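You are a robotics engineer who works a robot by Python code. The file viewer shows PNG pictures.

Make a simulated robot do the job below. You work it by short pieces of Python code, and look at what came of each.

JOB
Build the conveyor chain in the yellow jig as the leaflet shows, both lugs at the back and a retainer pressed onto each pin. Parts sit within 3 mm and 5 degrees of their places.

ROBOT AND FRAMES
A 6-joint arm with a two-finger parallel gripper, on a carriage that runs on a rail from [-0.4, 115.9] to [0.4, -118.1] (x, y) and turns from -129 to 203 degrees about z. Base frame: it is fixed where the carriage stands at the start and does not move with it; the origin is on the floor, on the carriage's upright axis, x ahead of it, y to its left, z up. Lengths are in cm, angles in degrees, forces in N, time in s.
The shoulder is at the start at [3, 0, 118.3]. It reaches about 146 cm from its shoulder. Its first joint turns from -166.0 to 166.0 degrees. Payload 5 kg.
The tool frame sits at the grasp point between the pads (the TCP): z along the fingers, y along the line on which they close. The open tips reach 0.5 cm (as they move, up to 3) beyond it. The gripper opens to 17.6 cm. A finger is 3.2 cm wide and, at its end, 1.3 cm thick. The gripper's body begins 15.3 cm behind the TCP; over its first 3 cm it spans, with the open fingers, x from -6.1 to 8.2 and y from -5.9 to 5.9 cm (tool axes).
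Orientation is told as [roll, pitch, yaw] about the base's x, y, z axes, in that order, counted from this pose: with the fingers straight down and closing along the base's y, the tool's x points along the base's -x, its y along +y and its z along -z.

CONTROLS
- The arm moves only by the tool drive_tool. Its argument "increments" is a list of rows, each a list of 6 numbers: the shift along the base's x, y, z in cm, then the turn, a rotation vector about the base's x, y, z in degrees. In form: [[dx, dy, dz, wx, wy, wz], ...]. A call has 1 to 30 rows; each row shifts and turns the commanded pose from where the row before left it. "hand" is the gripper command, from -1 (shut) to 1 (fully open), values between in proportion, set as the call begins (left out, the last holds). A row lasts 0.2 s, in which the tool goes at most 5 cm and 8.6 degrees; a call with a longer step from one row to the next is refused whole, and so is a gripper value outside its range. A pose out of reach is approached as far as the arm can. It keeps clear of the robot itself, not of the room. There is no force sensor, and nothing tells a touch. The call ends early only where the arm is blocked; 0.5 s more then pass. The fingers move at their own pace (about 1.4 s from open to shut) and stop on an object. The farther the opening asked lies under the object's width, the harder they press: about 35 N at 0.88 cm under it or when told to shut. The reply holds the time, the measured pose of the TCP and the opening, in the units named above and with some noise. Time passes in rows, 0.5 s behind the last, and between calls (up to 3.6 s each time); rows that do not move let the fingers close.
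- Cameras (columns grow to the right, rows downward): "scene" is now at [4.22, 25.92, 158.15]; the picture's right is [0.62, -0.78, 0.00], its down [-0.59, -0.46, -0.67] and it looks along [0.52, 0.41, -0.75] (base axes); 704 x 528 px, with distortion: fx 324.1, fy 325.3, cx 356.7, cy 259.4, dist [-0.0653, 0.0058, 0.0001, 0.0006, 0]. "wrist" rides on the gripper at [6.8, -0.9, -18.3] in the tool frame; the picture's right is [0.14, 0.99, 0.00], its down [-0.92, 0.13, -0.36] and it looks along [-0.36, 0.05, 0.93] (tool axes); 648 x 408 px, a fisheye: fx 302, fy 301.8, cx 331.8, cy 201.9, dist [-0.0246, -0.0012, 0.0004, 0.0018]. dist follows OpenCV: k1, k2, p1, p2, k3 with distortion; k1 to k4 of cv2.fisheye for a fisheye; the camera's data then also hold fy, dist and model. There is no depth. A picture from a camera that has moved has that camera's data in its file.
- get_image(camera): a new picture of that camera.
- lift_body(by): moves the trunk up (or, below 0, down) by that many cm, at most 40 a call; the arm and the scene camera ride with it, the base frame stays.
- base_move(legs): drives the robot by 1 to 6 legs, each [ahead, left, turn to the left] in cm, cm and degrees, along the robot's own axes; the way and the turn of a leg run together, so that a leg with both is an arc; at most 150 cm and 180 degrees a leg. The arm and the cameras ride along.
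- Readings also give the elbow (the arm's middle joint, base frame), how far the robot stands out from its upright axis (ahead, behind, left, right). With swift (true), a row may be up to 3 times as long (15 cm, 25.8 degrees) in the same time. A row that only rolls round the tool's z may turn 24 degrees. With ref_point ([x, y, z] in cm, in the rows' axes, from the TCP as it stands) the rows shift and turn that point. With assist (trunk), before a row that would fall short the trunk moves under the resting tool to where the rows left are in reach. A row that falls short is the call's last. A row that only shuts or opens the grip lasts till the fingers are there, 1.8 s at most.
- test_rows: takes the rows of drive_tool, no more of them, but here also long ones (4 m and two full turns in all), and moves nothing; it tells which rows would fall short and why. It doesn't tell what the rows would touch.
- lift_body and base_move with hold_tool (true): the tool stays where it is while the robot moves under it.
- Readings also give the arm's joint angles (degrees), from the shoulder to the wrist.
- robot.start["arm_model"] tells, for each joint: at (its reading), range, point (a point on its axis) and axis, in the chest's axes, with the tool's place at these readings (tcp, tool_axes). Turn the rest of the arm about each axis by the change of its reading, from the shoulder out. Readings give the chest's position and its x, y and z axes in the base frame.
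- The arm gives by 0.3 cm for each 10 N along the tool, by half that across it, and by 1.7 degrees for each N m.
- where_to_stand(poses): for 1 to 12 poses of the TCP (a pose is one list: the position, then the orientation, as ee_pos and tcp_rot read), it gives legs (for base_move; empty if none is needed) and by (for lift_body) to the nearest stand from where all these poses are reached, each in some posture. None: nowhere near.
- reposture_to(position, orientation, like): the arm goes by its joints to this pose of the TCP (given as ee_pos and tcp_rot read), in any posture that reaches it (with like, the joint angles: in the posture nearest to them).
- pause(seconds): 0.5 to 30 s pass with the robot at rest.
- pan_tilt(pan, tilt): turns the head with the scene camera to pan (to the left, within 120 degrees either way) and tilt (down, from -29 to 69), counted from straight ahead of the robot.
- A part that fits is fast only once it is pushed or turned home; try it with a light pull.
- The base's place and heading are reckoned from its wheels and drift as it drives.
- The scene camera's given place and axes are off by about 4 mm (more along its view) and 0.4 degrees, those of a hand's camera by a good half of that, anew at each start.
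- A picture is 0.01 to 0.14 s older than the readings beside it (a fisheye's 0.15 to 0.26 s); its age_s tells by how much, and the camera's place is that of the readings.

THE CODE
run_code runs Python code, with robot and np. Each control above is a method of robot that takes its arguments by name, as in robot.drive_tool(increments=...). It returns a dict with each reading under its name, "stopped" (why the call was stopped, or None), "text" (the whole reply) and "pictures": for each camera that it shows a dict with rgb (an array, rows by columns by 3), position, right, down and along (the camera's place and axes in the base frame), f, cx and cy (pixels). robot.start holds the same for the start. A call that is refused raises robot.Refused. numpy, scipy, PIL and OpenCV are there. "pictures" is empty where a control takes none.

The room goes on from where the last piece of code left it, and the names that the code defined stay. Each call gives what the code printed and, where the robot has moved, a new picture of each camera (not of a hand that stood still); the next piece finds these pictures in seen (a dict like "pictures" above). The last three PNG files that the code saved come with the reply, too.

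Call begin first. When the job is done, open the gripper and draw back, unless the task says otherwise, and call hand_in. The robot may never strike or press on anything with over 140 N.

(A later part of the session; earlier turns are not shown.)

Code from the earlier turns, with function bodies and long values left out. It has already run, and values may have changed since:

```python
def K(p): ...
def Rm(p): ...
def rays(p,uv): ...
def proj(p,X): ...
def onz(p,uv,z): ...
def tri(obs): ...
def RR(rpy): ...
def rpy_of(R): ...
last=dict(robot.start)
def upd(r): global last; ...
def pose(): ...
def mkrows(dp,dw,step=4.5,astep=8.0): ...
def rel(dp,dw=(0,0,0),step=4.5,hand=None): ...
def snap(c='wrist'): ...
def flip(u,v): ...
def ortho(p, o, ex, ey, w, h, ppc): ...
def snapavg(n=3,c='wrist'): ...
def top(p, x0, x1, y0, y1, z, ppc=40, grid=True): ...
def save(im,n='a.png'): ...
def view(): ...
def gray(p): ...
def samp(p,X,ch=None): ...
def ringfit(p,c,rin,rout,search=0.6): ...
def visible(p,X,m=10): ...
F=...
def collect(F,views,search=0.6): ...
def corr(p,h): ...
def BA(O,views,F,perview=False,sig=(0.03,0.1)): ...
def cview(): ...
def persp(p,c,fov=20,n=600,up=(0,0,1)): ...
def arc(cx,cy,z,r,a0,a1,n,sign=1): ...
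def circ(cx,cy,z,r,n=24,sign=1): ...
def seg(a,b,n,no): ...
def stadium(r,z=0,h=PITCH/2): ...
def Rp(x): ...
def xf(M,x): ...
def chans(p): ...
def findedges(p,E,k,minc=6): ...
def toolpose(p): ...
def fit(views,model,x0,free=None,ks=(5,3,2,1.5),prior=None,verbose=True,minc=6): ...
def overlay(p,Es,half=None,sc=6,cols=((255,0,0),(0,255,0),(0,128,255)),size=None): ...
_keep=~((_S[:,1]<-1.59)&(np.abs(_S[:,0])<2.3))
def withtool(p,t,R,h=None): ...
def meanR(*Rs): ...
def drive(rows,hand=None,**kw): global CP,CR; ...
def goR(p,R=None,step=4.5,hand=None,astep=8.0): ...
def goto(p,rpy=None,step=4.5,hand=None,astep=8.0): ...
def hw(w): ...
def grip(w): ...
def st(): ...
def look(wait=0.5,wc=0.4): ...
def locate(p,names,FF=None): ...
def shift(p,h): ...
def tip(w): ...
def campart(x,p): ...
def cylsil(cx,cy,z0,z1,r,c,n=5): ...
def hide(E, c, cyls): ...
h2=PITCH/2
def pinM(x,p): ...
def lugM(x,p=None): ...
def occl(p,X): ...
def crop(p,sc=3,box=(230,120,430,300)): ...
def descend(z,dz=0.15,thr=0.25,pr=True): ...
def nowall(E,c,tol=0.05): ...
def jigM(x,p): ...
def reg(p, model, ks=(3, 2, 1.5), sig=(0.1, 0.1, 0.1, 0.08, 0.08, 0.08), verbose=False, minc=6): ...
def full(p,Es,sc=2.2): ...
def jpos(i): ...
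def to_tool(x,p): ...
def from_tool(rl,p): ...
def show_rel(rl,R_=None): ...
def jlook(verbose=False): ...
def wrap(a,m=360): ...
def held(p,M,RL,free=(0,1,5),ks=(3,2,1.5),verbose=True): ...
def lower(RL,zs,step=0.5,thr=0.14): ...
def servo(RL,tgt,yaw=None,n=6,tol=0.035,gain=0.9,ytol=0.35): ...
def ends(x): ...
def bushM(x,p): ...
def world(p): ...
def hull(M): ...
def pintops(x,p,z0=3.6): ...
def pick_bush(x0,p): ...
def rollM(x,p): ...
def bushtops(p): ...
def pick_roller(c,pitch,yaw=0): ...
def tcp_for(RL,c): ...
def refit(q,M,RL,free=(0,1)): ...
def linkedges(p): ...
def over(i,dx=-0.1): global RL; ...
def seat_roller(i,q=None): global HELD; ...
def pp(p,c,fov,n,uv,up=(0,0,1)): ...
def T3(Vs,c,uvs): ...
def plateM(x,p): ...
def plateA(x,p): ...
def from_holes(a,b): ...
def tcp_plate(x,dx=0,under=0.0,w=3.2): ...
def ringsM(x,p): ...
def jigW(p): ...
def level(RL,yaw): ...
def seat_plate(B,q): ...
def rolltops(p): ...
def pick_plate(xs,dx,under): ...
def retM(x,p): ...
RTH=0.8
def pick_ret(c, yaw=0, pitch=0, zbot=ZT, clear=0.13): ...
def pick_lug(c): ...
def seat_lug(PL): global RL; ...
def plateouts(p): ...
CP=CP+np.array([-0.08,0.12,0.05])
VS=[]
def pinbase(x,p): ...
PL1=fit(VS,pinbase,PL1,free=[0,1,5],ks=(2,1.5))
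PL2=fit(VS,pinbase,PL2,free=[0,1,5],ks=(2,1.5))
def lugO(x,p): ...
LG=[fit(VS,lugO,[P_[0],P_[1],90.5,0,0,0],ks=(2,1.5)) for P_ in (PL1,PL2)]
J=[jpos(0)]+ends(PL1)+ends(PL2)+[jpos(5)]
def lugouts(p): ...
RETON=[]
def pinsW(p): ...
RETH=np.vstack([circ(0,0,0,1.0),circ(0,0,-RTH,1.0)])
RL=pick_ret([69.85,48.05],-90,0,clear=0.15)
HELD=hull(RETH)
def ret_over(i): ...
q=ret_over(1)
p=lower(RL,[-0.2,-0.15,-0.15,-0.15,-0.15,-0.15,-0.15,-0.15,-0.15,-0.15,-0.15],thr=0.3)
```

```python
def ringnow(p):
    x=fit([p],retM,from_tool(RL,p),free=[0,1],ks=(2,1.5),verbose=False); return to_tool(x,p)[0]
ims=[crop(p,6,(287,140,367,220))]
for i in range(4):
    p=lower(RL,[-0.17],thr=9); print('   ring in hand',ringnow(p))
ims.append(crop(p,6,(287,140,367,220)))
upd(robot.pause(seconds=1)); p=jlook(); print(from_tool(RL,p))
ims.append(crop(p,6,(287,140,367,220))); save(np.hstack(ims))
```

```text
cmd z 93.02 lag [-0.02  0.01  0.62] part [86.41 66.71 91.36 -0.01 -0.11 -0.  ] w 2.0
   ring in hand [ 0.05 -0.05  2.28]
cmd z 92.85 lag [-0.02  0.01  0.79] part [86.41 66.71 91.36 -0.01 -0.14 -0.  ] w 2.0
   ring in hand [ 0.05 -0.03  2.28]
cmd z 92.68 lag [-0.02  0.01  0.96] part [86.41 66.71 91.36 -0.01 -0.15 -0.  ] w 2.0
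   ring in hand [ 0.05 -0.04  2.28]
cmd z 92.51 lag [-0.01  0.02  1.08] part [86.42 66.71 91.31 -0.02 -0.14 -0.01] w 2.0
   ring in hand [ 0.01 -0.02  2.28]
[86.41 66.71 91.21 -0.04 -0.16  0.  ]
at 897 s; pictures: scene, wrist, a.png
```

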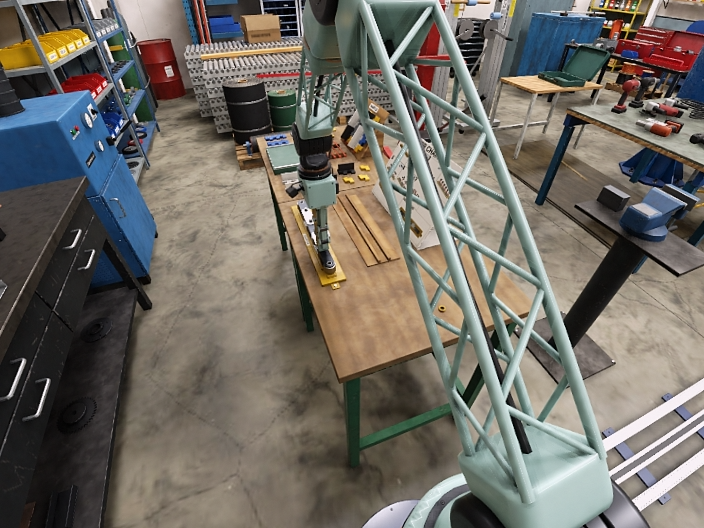

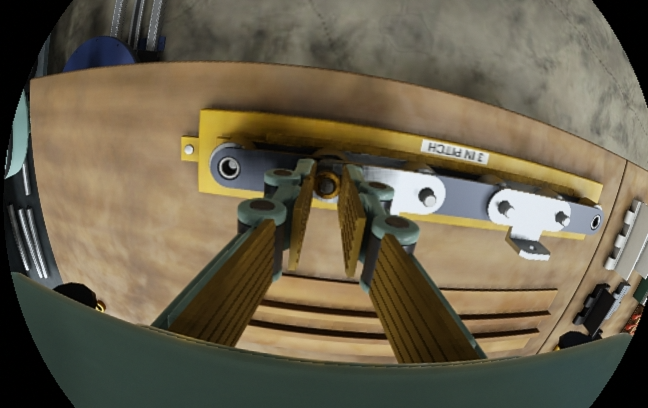

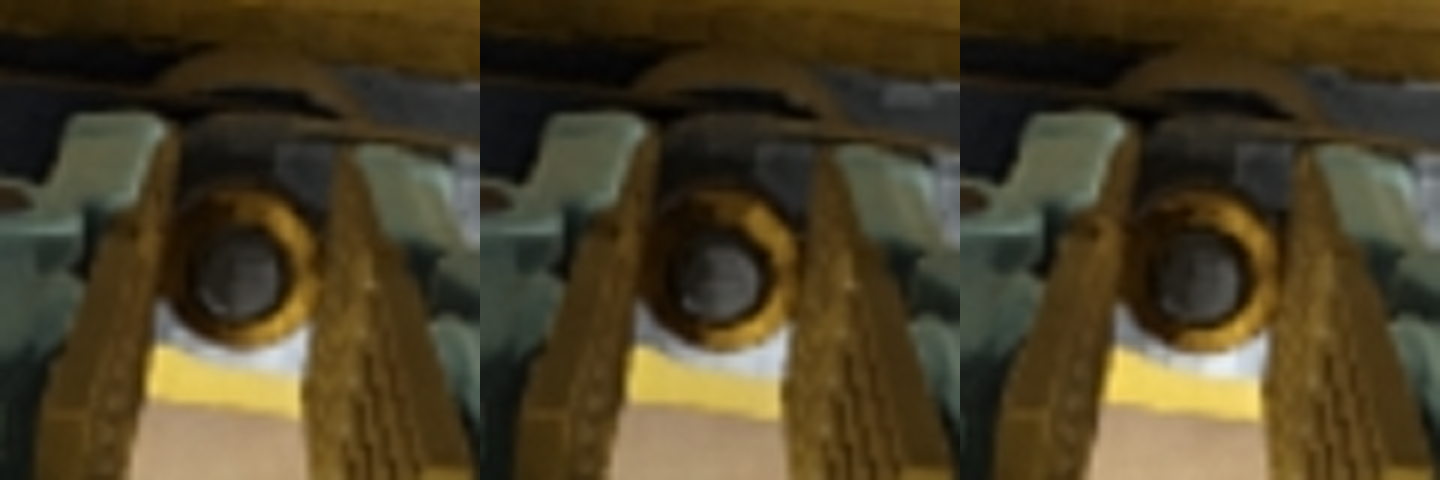

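```python
rel([0,0,93.40-CP[2]],step=0.3); pu0=jlook(); print(toolpose(pu0)[0]-CP, from_tool(RL,pu0))
PU=[pu0]
for i in range(3):
    rel([0,0,0.17]); p=jlook(); PU.append(p); print(round(CP[2],2),toolpose(p)[0]-CP, from_tool(RL,p),ringnow(p))
save(np.vstack([np.hstack([crop(p,4.5,(267,130,357,220)) for p in PU]),np.hstack([crop(p,4.5,(370,140,460,230)) for p in PU])]))
```

```text
[-0.01  0.02  0.09] [86.42 66.71 91.21 -0.06 -0.09 -0.  ]
93.57 [-0.01  0.02 -0.08] [86.42 66.71 91.22 -0.05 -0.08 -0.  ] [-0.02 -0.01  2.28]
93.74 [0.02 0.03 0.18] [86.44 66.72 91.64 -0.08 -0.04 -0.01] [-0.03 -0.04  2.28]
93.91 [0.01 0.02 0.08] [86.44 66.71 91.71 -0.03 -0.06  0.  ] [-0.02 -0.03  2.28]
at 901 s; pictures: scene, wrist, a.png
```

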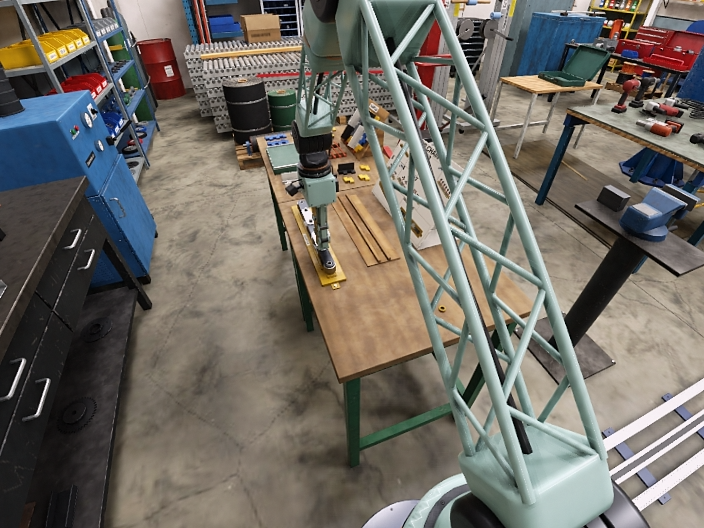

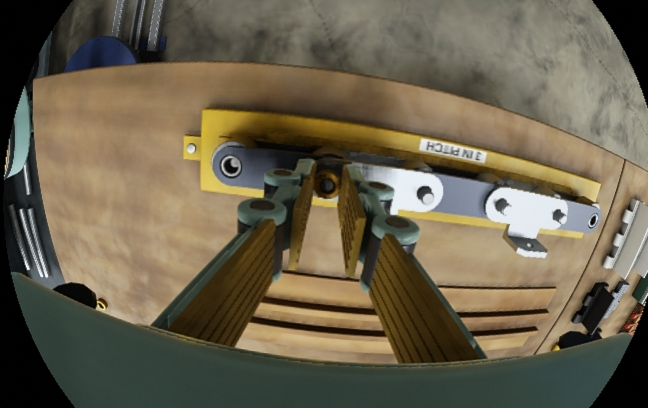

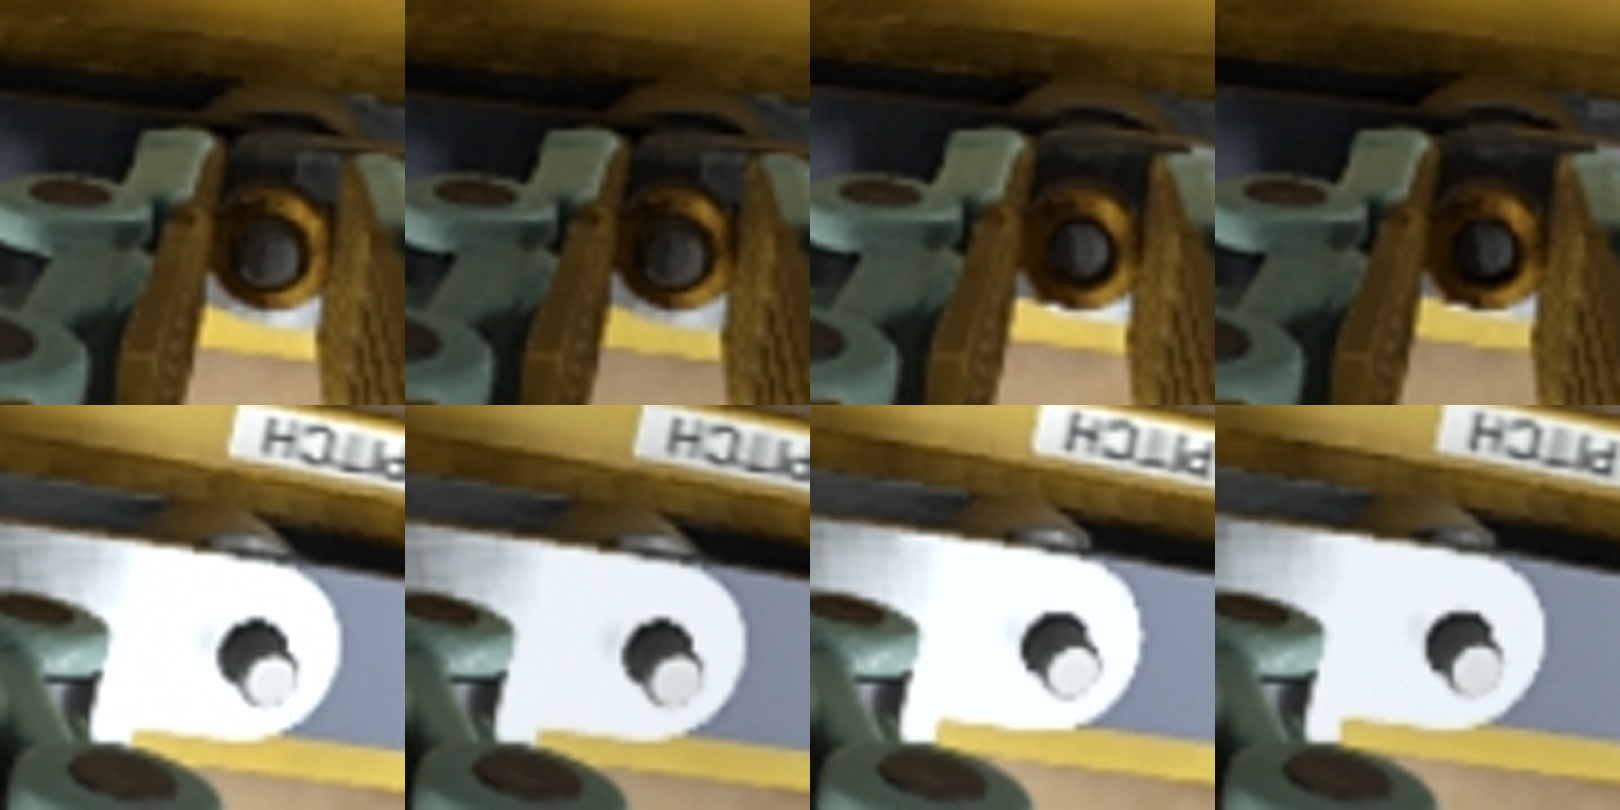

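```python
def steps(ds):
    for d in ds:
        rel([0,0,d]); p=jlook(); t=toolpose(p)[0]; print('cmd',round(CP[2],2),'tcp',round(t[2],2),'lag',round(t[2]-CP[2],2),'read lag',round(p['tm'][2]-CP[2],2),last['joint angles'][1:4:2])
    return p
p=steps([0.3,-0.2,-0.2,0.17,0.17,0.17,-0.2,-0.2,0.085,0.085,0.085,0.085])
```

```text
cmd 94.21 tcp 94.3 lag 0.09 read lag 0.17 [45.7, 93.4]
cmd 94.01 tcp 94.09 lag 0.08 read lag 0.11 [45.8, 93.4]
cmd 93.81 tcp 93.94 lag 0.13 read lag 0.22 [45.9, 93.5]
cmd 93.98 tcp 94.08 lag 0.1 read lag 0.19 [45.8, 93.4]
cmd 94.15 tcp 94.29 lag 0.14 read lag 0.18 [45.7, 93.4]
cmd 94.32 tcp 94.41 lag 0.09 read lag 0.14 [45.6, 93.4]
cmd 94.12 tcp 94.27 lag 0.15 read lag 0.19 [45.7, 93.4]
cmd 93.92 tcp 94.06 lag 0.14 read lag 0.14 [45.8, 93.5]
cmd 94.0 tcp 94.15 lag 0.15 read lag 0.3 [45.7, 93.5]
cmd 94.09 tcp 94.25 lag 0.16 read lag 0.22 [45.7, 93.4]
cmd 94.17 tcp 94.35 lag 0.17 read lag 0.21 [45.6, 93.4]
cmd 94.26 tcp 94.35 lag 0.09 read lag 0.12 [45.6, 93.4]
at 913 s; pictures: scene, wrist
```

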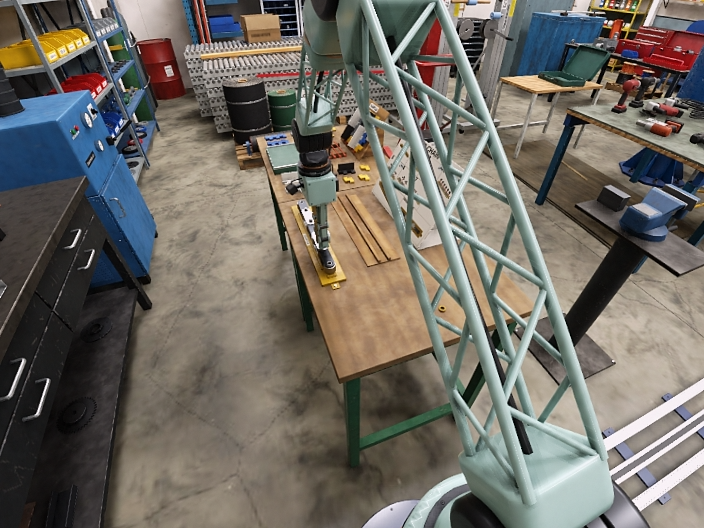

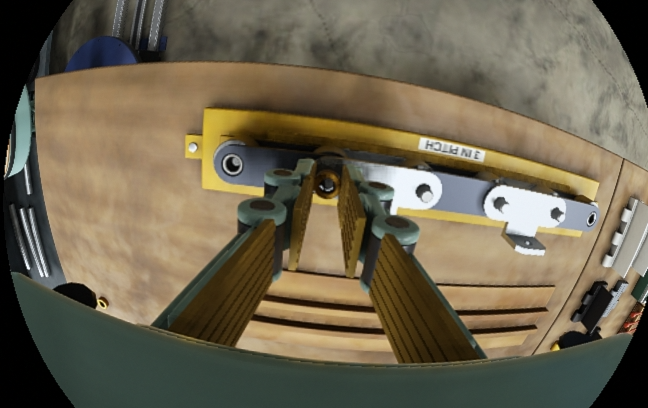

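```python
rel([0,0,93.45-CP[2]],step=0.25); p=steps([0]); grip(2.9); rel([0,0,0.2]); grip(0); p=steps([0]); print(last['grip_width'])
def press(total=0.75):
    z0=CP[2]
    p=steps([-total/3]*3); upd(robot.pause(seconds=0.5)); p=steps([0])
    return p
p=press()
zs=toolpose(p)[0][2]
rel([0,0,zs-0.13-CP[2]],step=0.3); p=steps([0,0.07,0.07])
save(crop(p,9,(287,140,367,220)))
```

```text
cmd 93.45 tcp 93.63 lag 0.18 read lag 0.29 [46.1, 93.5]
cmd 93.65 tcp 93.83 lag 0.18 read lag 0.22 [45.9, 93.5]
2.02
cmd 93.4 tcp 93.86 lag 0.46 read lag 0.53 [46.0, 93.3]
cmd 93.15 tcp 93.85 lag 0.7 read lag 0.78 [46.0, 93.4]
cmd 92.9 tcp 93.85 lag 0.95 read lag 1.04 [46.0, 93.4]
cmd 92.9 tcp 93.86 lag 0.96 read lag 1.04 [46.0, 93.3]
cmd 93.73 tcp 93.9 lag 0.17 read lag 0.26 [45.9, 93.5]
cmd 93.8 tcp 93.9 lag 0.1 read lag 0.19 [45.9, 93.5]
cmd 93.87 tcp 93.9 lag 0.03 read lag 0.12 [45.9, 93.5]
at 926 s; pictures: scene, wrist, a.png
```

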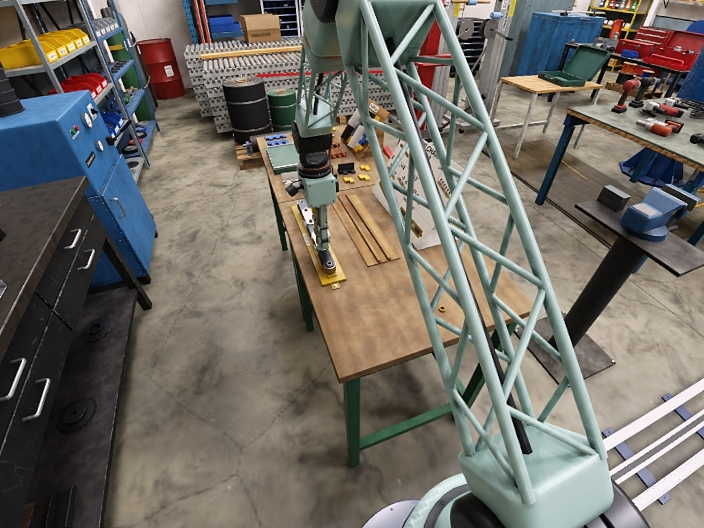

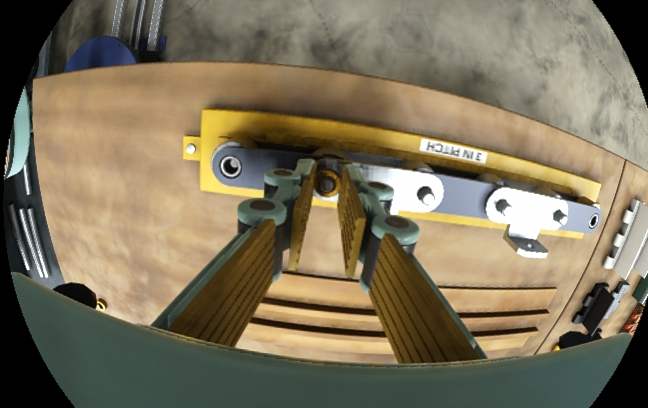

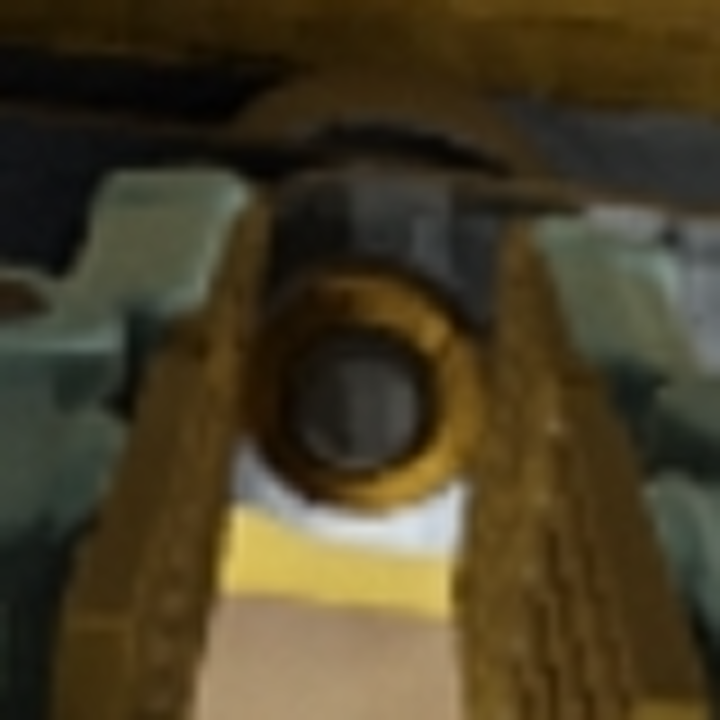

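```python
def finish(i,zs):
    global HELD
    rel([0,0,zs-0.14-0.7-CP[2]],step=0.25); upd(robot.pause(seconds=0.5)); p=steps([0]); zs=toolpose(p)[0][2]
    rel([0,0,zs-0.2-CP[2]],step=0.3); grip(3.1); HELD=None; RETON.append(i); rel([0,0,3],step=1); goto([CP[0],CP[1],98.5],step=2)
finish(1,93.88)
goto([76,45,98.5]); RL=pick_ret(F['ret3'][0],-90,0,clear=0.22); HELD=hull(RETH)
q=ret_over(2)
save(np.hstack([crop(q,9,(287,140,367,220)),overlay(q,retM(from_tool(RL,q),q),half=40,size=720)]),'b.png')
```

```text
cmd 93.04 tcp 93.9 lag 0.86 read lag 0.94 [46.0, 93.4]
t 935.8 cmd [76.29 37.83 89.27] [  0.   0. -90.] | err [-0.18  0.03  0.31] [-0.3  0.2  0.2] grip 3.05 J [20.6, 45.8, 0.0, 101.9, -0.9, 32.4, 69.8]
fit [76.24 37.91 85.72  0.    0.    0.  ] n 54 med 0.28
fit [76.36 37.94 85.72  0.    0.    0.  ] n 56 med 0.32
t 937.4 cmd [76.3  37.94 87.87] [  0.   0. -90.] | err [ 0.01 -0.14  0.07] [-0.3  0.2  0.2] grip 3.05 J [20.6, 46.8, 0.0, 102.0, -0.9, 31.2, 69.9]
off [0.02 0.09 0.09]
t 938.4 cmd [76.3  37.94 87.87] [  0.   0. -90.] | err [-0.   -0.14  0.07] [-0.3  0.2  0.2] grip 1.96 J [20.6, 46.8, 0.0, 102.0, -0.9, 31.2, 69.9]
fit [76.26 37.9  85.72  0.    0.    0.  ] n 46 med 0.19
in hand [ 0.07 -0.06  2.26] [ 0.39 -0.16 89.81]
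reg [-0.01  0.    0.11 -0.04 -0.03  0.01] n 278 med 0.21
t 946.9 cmd [94.11 66.68 95.07] [  0.   0. -90.] | err [-0.15  0.02  0.19] [-0.4  0.3  0.2] grip 1.96 J [-0.8, 50.3, 0.0, 80.7, -0.6, 49.2, 90.8]
[93.94 66.72 93.04 -0.05  0.02  0.02]
at 947 s; pictures: scene, wrist, a.png, b.png
```

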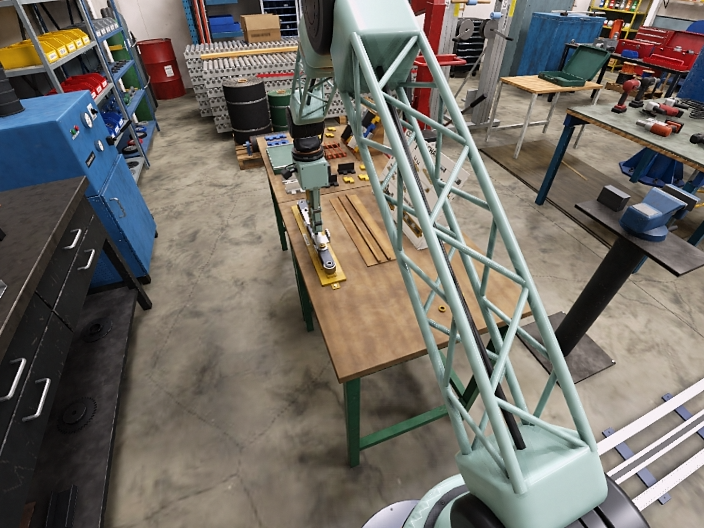

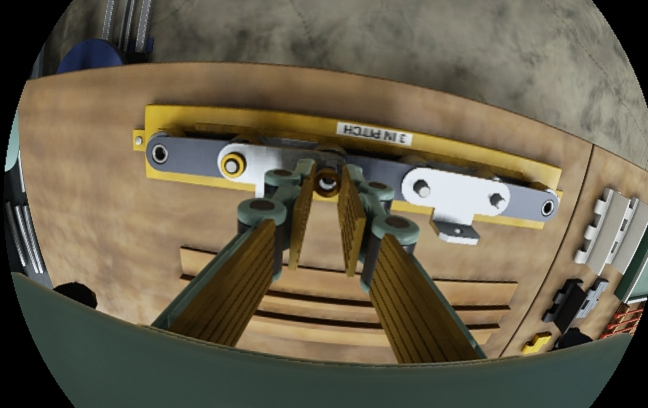

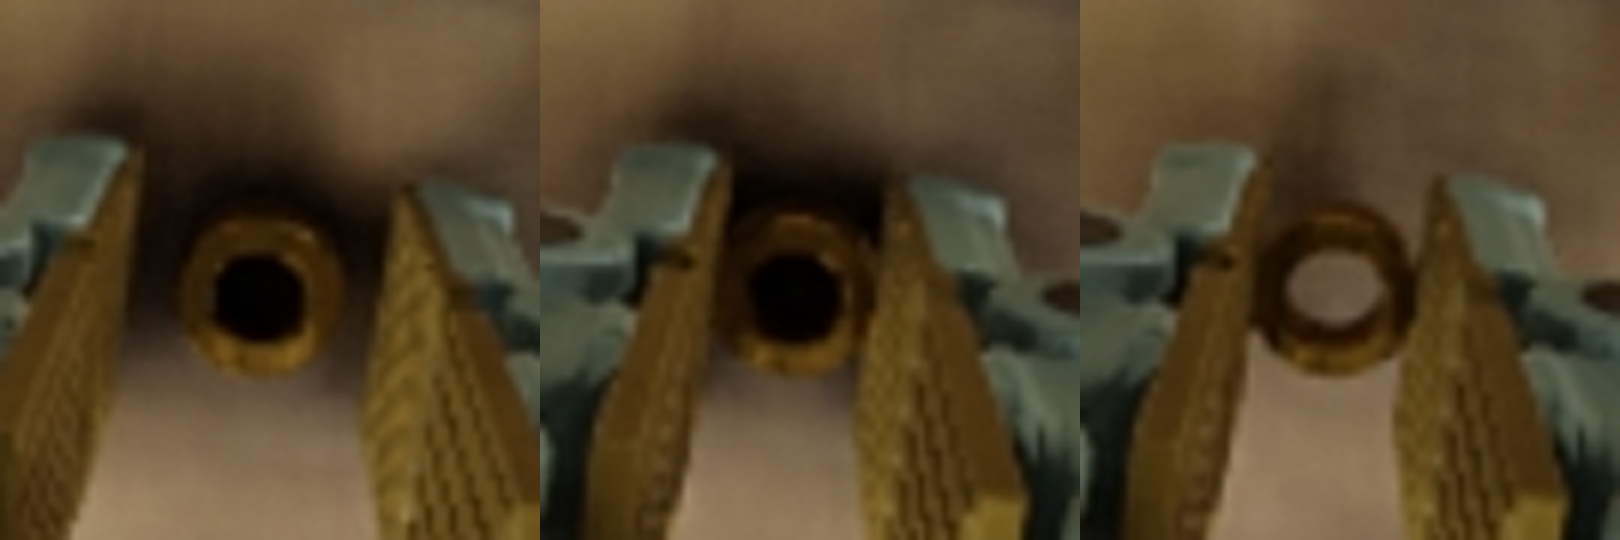

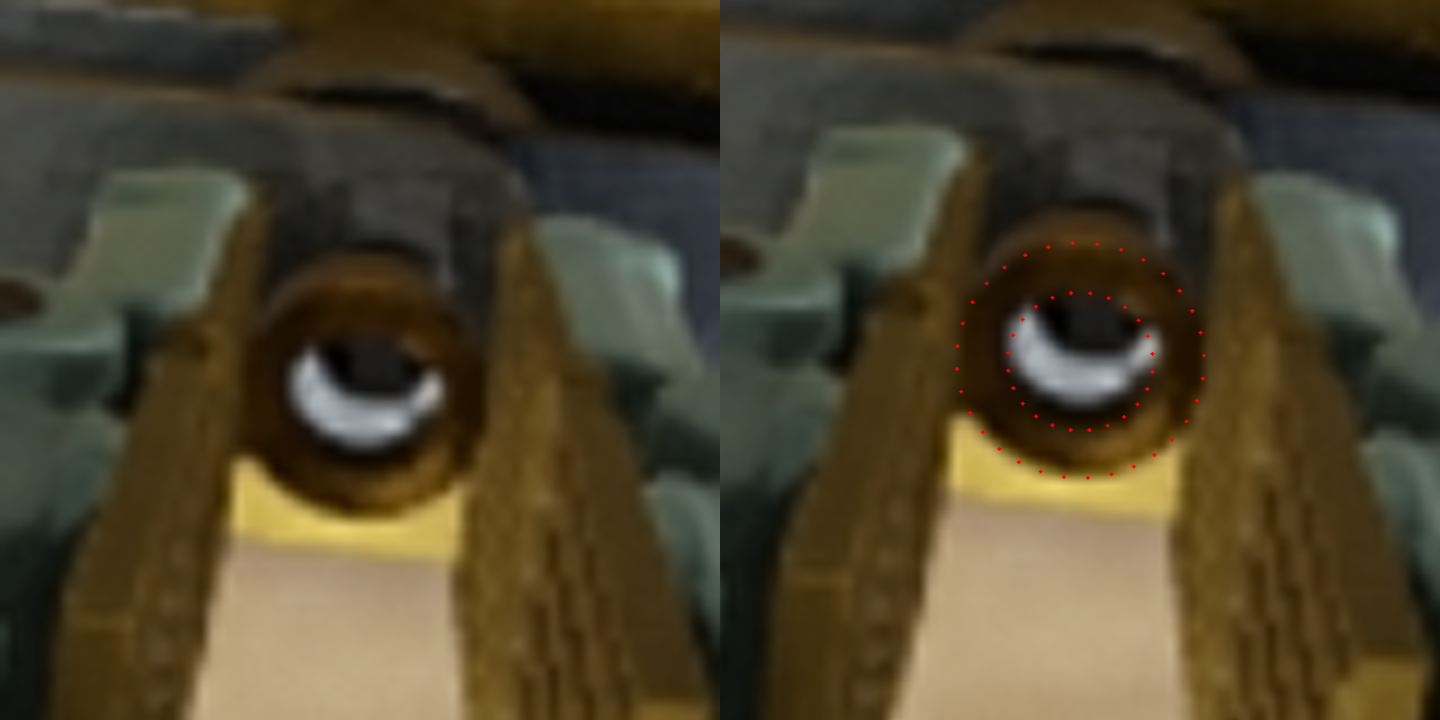

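```python
def ret_on(i):
    x=from_tool(RL,jlook()); rel([0,0,92.8-x[2]]); p,x=servo(RL,J[i],tol=0.04,gain=0.75,n=8)
    p=lower(RL,[-0.25,-0.2,-0.2,-0.3,-0.3],thr=0.2); x=from_tool(RL,p); assert x[2]<91.7,'caught'
    free=toolpose(p)[0][2]-CP[2]; print('free lag',free)
    rel([0,0,91.35-x[2]]); p=press(0.78); zs=toolpose(p)[0][2]; print('ring top',from_tool(RL,p)[2]); assert from_tool(RL,p)[2]<91.5
    rel([0,0,zs-free-0.02-CP[2]],step=0.3); p=steps([0,0.08,0.07])
    save(crop(p,9,(287,140,367,220)))
    return zs
zs=ret_on(2)
```

```text
servo [93.94 66.72 92.79 -0.02  0.03  0.  ] err [0.11 0.03] 0 h [-0.01  0.05  0.08 -0.02 -0.04  0.01]
servo [94.01 66.7  92.82 -0.04  0.03  0.02] err [0.04 0.05] 0 h [-0.02  0.06 -0.07 -0.01 -0.05  0.  ]
servo [94.1  66.77 92.73 -0.03  0.01  0.01] err [-0.05 -0.02] 0 h [-0.01  0.03  0.09 -0.02 -0.02 -0.02]
servo [94.08 66.76 92.75 -0.03  0.01  0.01] err [-0.03 -0.01] 0 h [-0.    0.03  0.09 -0.02 -0.01 -0.01]
cmd z 94.58 lag [-0.03 -0.02  0.23] part [94.09 66.77 92.55 -0.03  0.02  0.01] w 1.96
cmd z 94.38 lag [-0.03 -0.01  0.23] part [94.09 66.77 92.35 -0.05  0.03  0.  ] w 1.96
cmd z 94.18 lag [-0.03 -0.01  0.24] part [94.09 66.77 92.16 -0.05  0.04  0.01] w 1.96
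cmd z 93.88 lag [-0.04 -0.01  0.28] part [94.08 66.77 91.9  -0.06  0.02  0.01] w 1.96
cmd z 93.58 lag [-0.07 -0.07  0.25] part [94.05 66.71 91.56 -0.02  0.02  0.01] w 1.96
free lag 0.24620884929001363
cmd 93.1 tcp 93.71 lag 0.6 read lag 0.57 [51.2, 80.9]
cmd 92.84 tcp 93.71 lag 0.86 read lag 0.83 [51.3, 80.9]
cmd 92.58 tcp 93.7 lag 1.12 read lag 1.08 [51.3, 80.8]
cmd 92.58 tcp 93.7 lag 1.12 read lag 1.08 [51.3, 80.8]
ring top 91.44029063530172
cmd 93.43 tcp 93.7 lag 0.27 read lag 0.23 [51.2, 80.9]
cmd 93.51 tcp 93.7 lag 0.19 read lag 0.15 [51.2, 80.9]
cmd 93.58 tcp 93.7 lag 0.12 read lag 0.08 [51.2, 80.9]
at 965 s; pictures: scene, wrist, a.png
```

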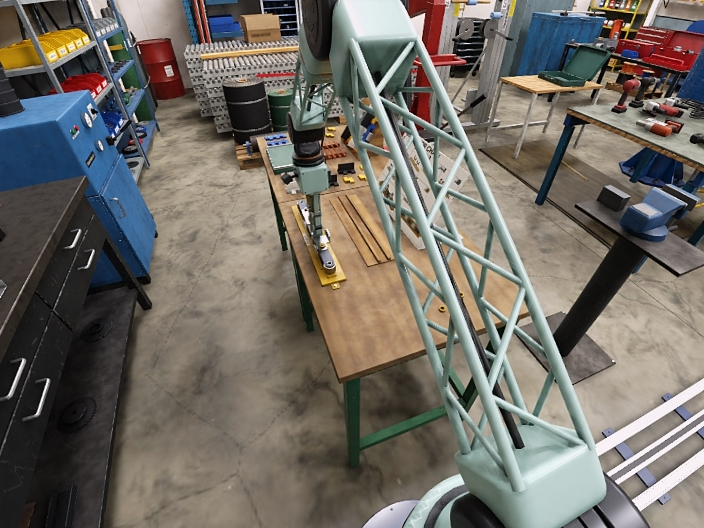

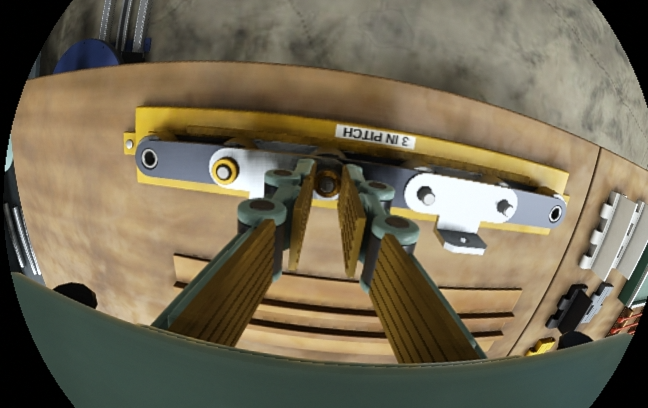

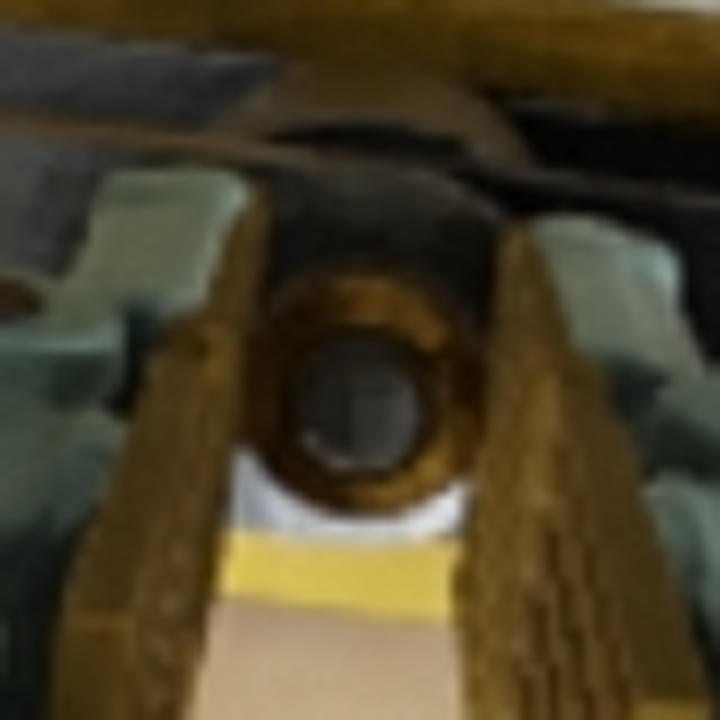

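```python
def finish(i,zs,free):
    global HELD
    rel([0,0,zs-free-0.7-CP[2]],step=0.25); upd(robot.pause(seconds=0.5)); p=steps([0]); zs=toolpose(p)[0][2]
    rel([0,0,zs-free-0.06-CP[2]],step=0.3); grip(3.1); HELD=None; RETON.append(i); rel([0,0,3],step=1); goto([CP[0],CP[1],98.5],step=2)
finish(2,zs,0.24)
goto([66,48,98.5]); RL=pick_ret(F['ret1'][0],-90,0,clear=0.22); HELD=hull(RETH)
q=ret_over(4)
save(np.hstack([crop(q,9,(287,140,367,220)),overlay(q,retM(from_tool(RL,q),q),half=40,size=720)]),'b.png')
```

```text
cmd 92.76 tcp 93.7 lag 0.94 read lag 0.9 [51.3, 80.7]
t 978.0 cmd [56.41 32.52 89.27] [  0.   0. -90.] | err [-0.11 -0.17  0.17] [-0.4  0.2  0.2] grip 3.04 J [31.6, 38.5, 0.0, 123.2, -1.4, 18.1, 59.4]
fit [56.36 32.38 85.72  0.    0.    0.  ] n 55 med 0.25
fit [56.39 32.47 85.72  0.    0.    0.  ] n 55 med 0.42
t 979.5 cmd [56.52 32.55 87.87] [  0.   0. -90.] | err [-0.12 -0.1   0.12] [-0.3 -0.   0.1] grip 3.04 J [31.5, 39.9, 0.0, 123.1, -1.5, 16.9, 59.6]
off [-0.1   0.07  0.01]
t 980.8 cmd [56.52 32.55 87.87] [  0.   0. -90.] | err [-0.12 -0.1   0.11] [-0.3 -0.   0.1] grip 2.01 J [31.5, 39.9, 0.0, 123.1, -1.5, 16.9, 59.6]
fit [56.43 32.46 85.72  0.    0.    0.  ] n 44 med 0.32
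in hand [ 0.07 -0.07  2.33] [ 0.35 -0.02 89.88]
reg [ 0.07 -0.04  0.09 -0.03  0.07  0.07] n 267 med 0.21
t 990.6 cmd [109.32  66.72  95.14] [  0.   0. -90.] | err [0.07 0.09 0.14] [-0.4  0.1  0.1] grip 2.01 J [-0.7, 65.5, 0.0, 44.9, -0.5, 69.7, 90.5]
[109.33  66.71  93.    -0.1    0.14   0.05]
at 991 s; pictures: scene, wrist, a.png, b.png
```

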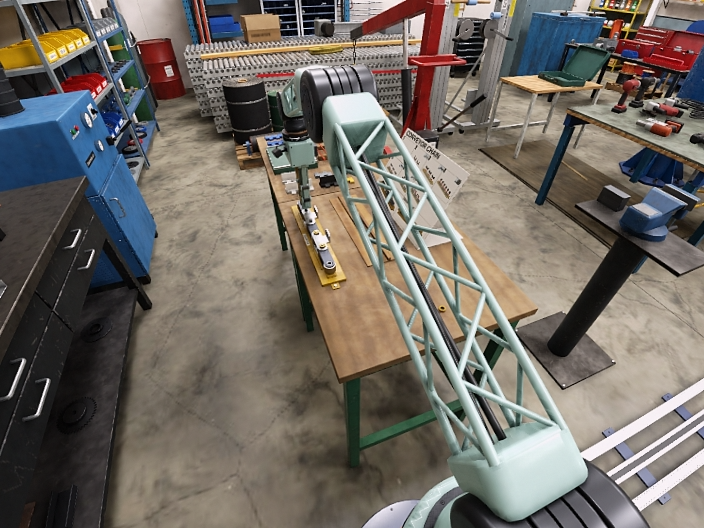

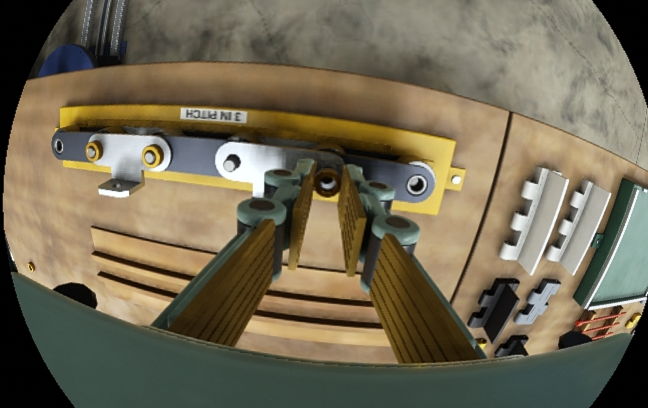

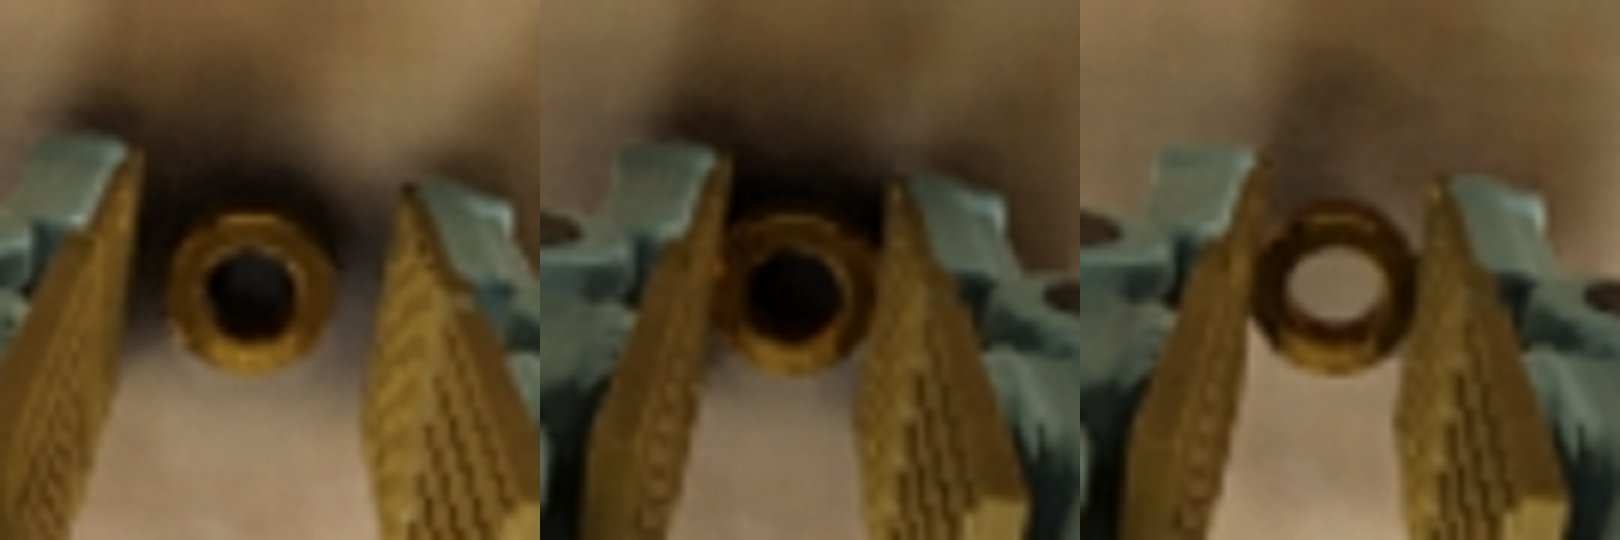

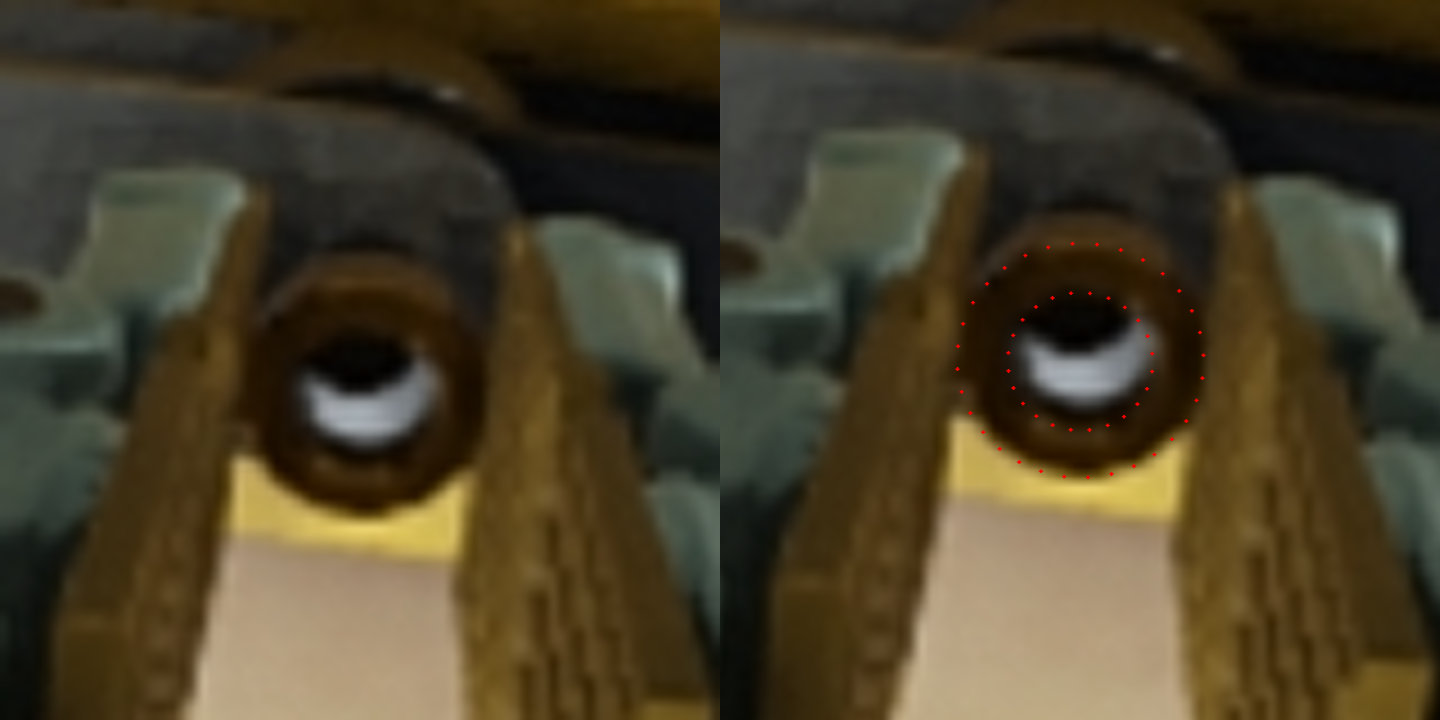

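```python
zs=ret_on(4)
```

```text
servo [109.33  66.71  92.78  -0.1    0.17   0.03] err [-0.08  0.08] 0 h [ 0.08 -0.04  0.05 -0.04  0.05  0.04]
servo [109.25  66.77  92.81  -0.12   0.15   0.06] err [0.   0.02] 0 h [ 0.05 -0.07  0.08 -0.04  0.07  0.01]
cmd z 94.7 lag [ 0.05 -0.07  0.21] part [109.23  66.76  92.57  -0.1    0.12   0.04] w 2.01
cmd z 94.5 lag [ 0.05 -0.07  0.17] part [109.24  66.76  92.34  -0.07   0.14   0.03] w 2.01
cmd z 94.3 lag [ 0.08 -0.01  0.16] part [109.27  66.82  92.12  -0.15   0.13   0.04] w 2.01
cmd z 94.0 lag [ 0.08 -0.01  0.14] part [109.27  66.82  91.81  -0.15   0.11   0.04] w 2.01
cmd z 93.7 lag [ 0.09 -0.01  0.13] part [109.27  66.82  91.5   -0.12   0.12   0.08] w 2.01
free lag 0.13221581339132626
cmd 93.29 tcp 93.73 lag 0.44 read lag 0.35 [66.2, 45.4]
cmd 93.03 tcp 93.73 lag 0.7 read lag 0.61 [66.2, 45.3]
cmd 92.77 tcp 93.73 lag 0.96 read lag 0.87 [66.3, 45.3]
cmd 92.77 tcp 93.73 lag 0.96 read lag 0.87 [66.3, 45.3]
ring top 91.39483733857118
cmd 93.58 tcp 93.74 lag 0.16 read lag 0.07 [66.1, 45.6]
cmd 93.66 tcp 93.74 lag 0.08 read lag -0.01 [66.1, 45.6]
cmd 93.73 tcp 93.74 lag 0.01 read lag -0.08 [66.1, 45.6]
at 1006 s; pictures: scene, wrist, a.png
```

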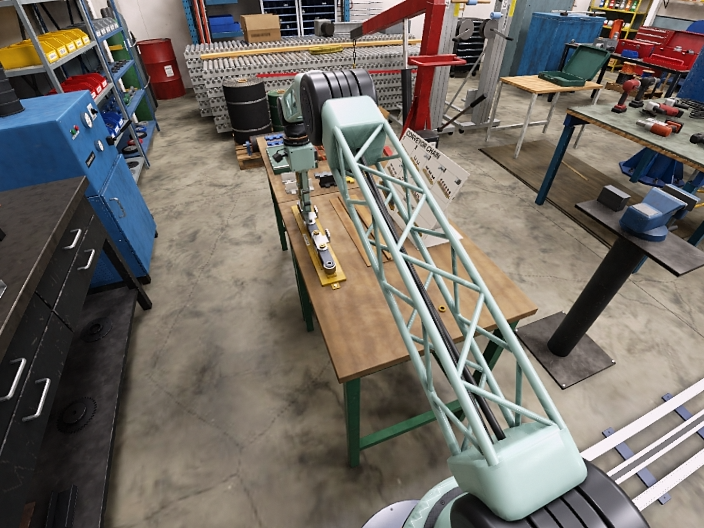

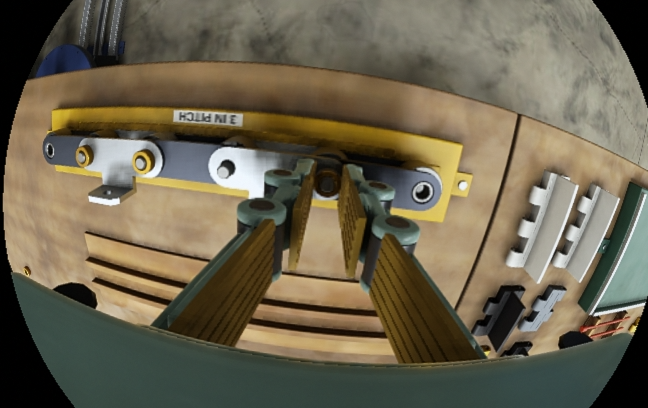

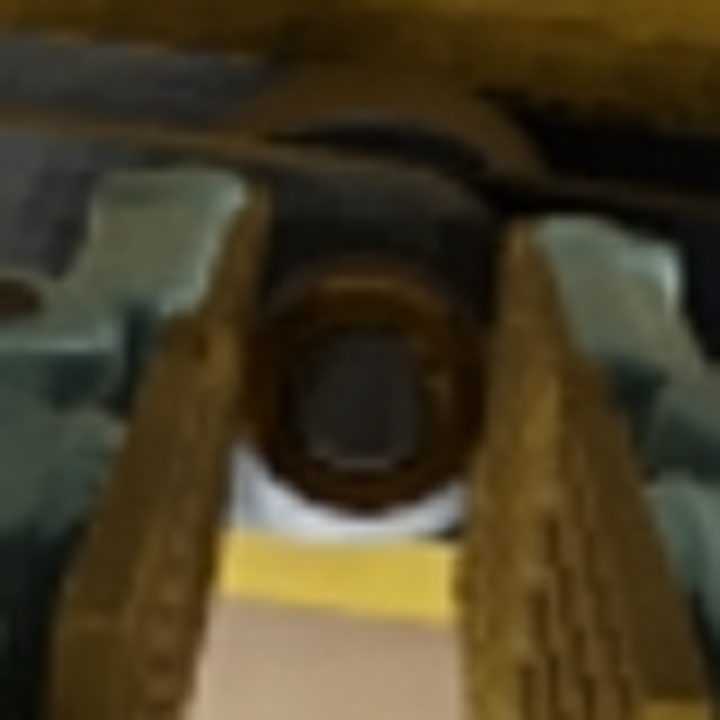

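```python
finish(4,zs,0.15)
goto([66,52,98.5]); RL=pick_ret(F['ret2'][0],-90,0,clear=0.22); HELD=hull(RETH)
q=ret_over(3)
save(np.hstack([crop(q,9,(287,140,367,220)),overlay(q,retM(from_tool(RL,q),q),half=40,size=720)]),'b.png')
```

```text
cmd 92.88 tcp 93.74 lag 0.86 read lag 0.8 [66.2, 45.4]
t 1018.5 cmd [53.8  40.57 89.27] [  0.   0. -90.] | err [0.19 0.13 0.22] [-0.5  0.2 -0.2] grip 3.0 J [25.8, 36.4, 0.0, 130.7, -2.4, 12.9, 66.6]
fit [53.81 40.49 85.72  0.    0.    0.  ] n 55 med 0.3
fit [53.84 40.55 85.72  0.    0.    0.  ] n 56 med 0.36
t 1020.1 cmd [53.59 40.44 87.87] [  0.   0. -90.] | err [0.13 0.07 0.14] [-0.5  0.2 -0.2] grip 3.0 J [26.0, 37.8, 0.0, 131.0, -2.7, 11.2, 66.7]
off [0.1  0.06 0.09]
t 1021.4 cmd [53.59 40.44 87.87] [  0.   0. -90.] | err [0.13 0.08 0.14] [-0.5  0.2 -0.2] grip 1.96 J [26.0, 37.8, 0.0, 131.0, -2.7, 11.2, 66.7]
fit [53.66 40.53 85.72  0.    0.    0.  ] n 46 med 0.33
in hand [ 0.05 -0.07  2.26] [ 0.52 -0.18 90.24]
reg [ 0.03  0.06  0.09  0.03 -0.02  0.  ] n 265 med 0.2
t 1030.8 cmd [101.7   66.75  95.07] [  0.   0. -90.] | err [0.04 0.06 0.25] [-0.5  0.2 -0.1] grip 1.96 J [-0.8, 56.9, 0.0, 65.2, -0.6, 58.2, 91.2]
[101.72  66.85  93.03   0.03   0.04   0.04]
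at 1031 s; pictures: scene, wrist, a.png, b.png
```

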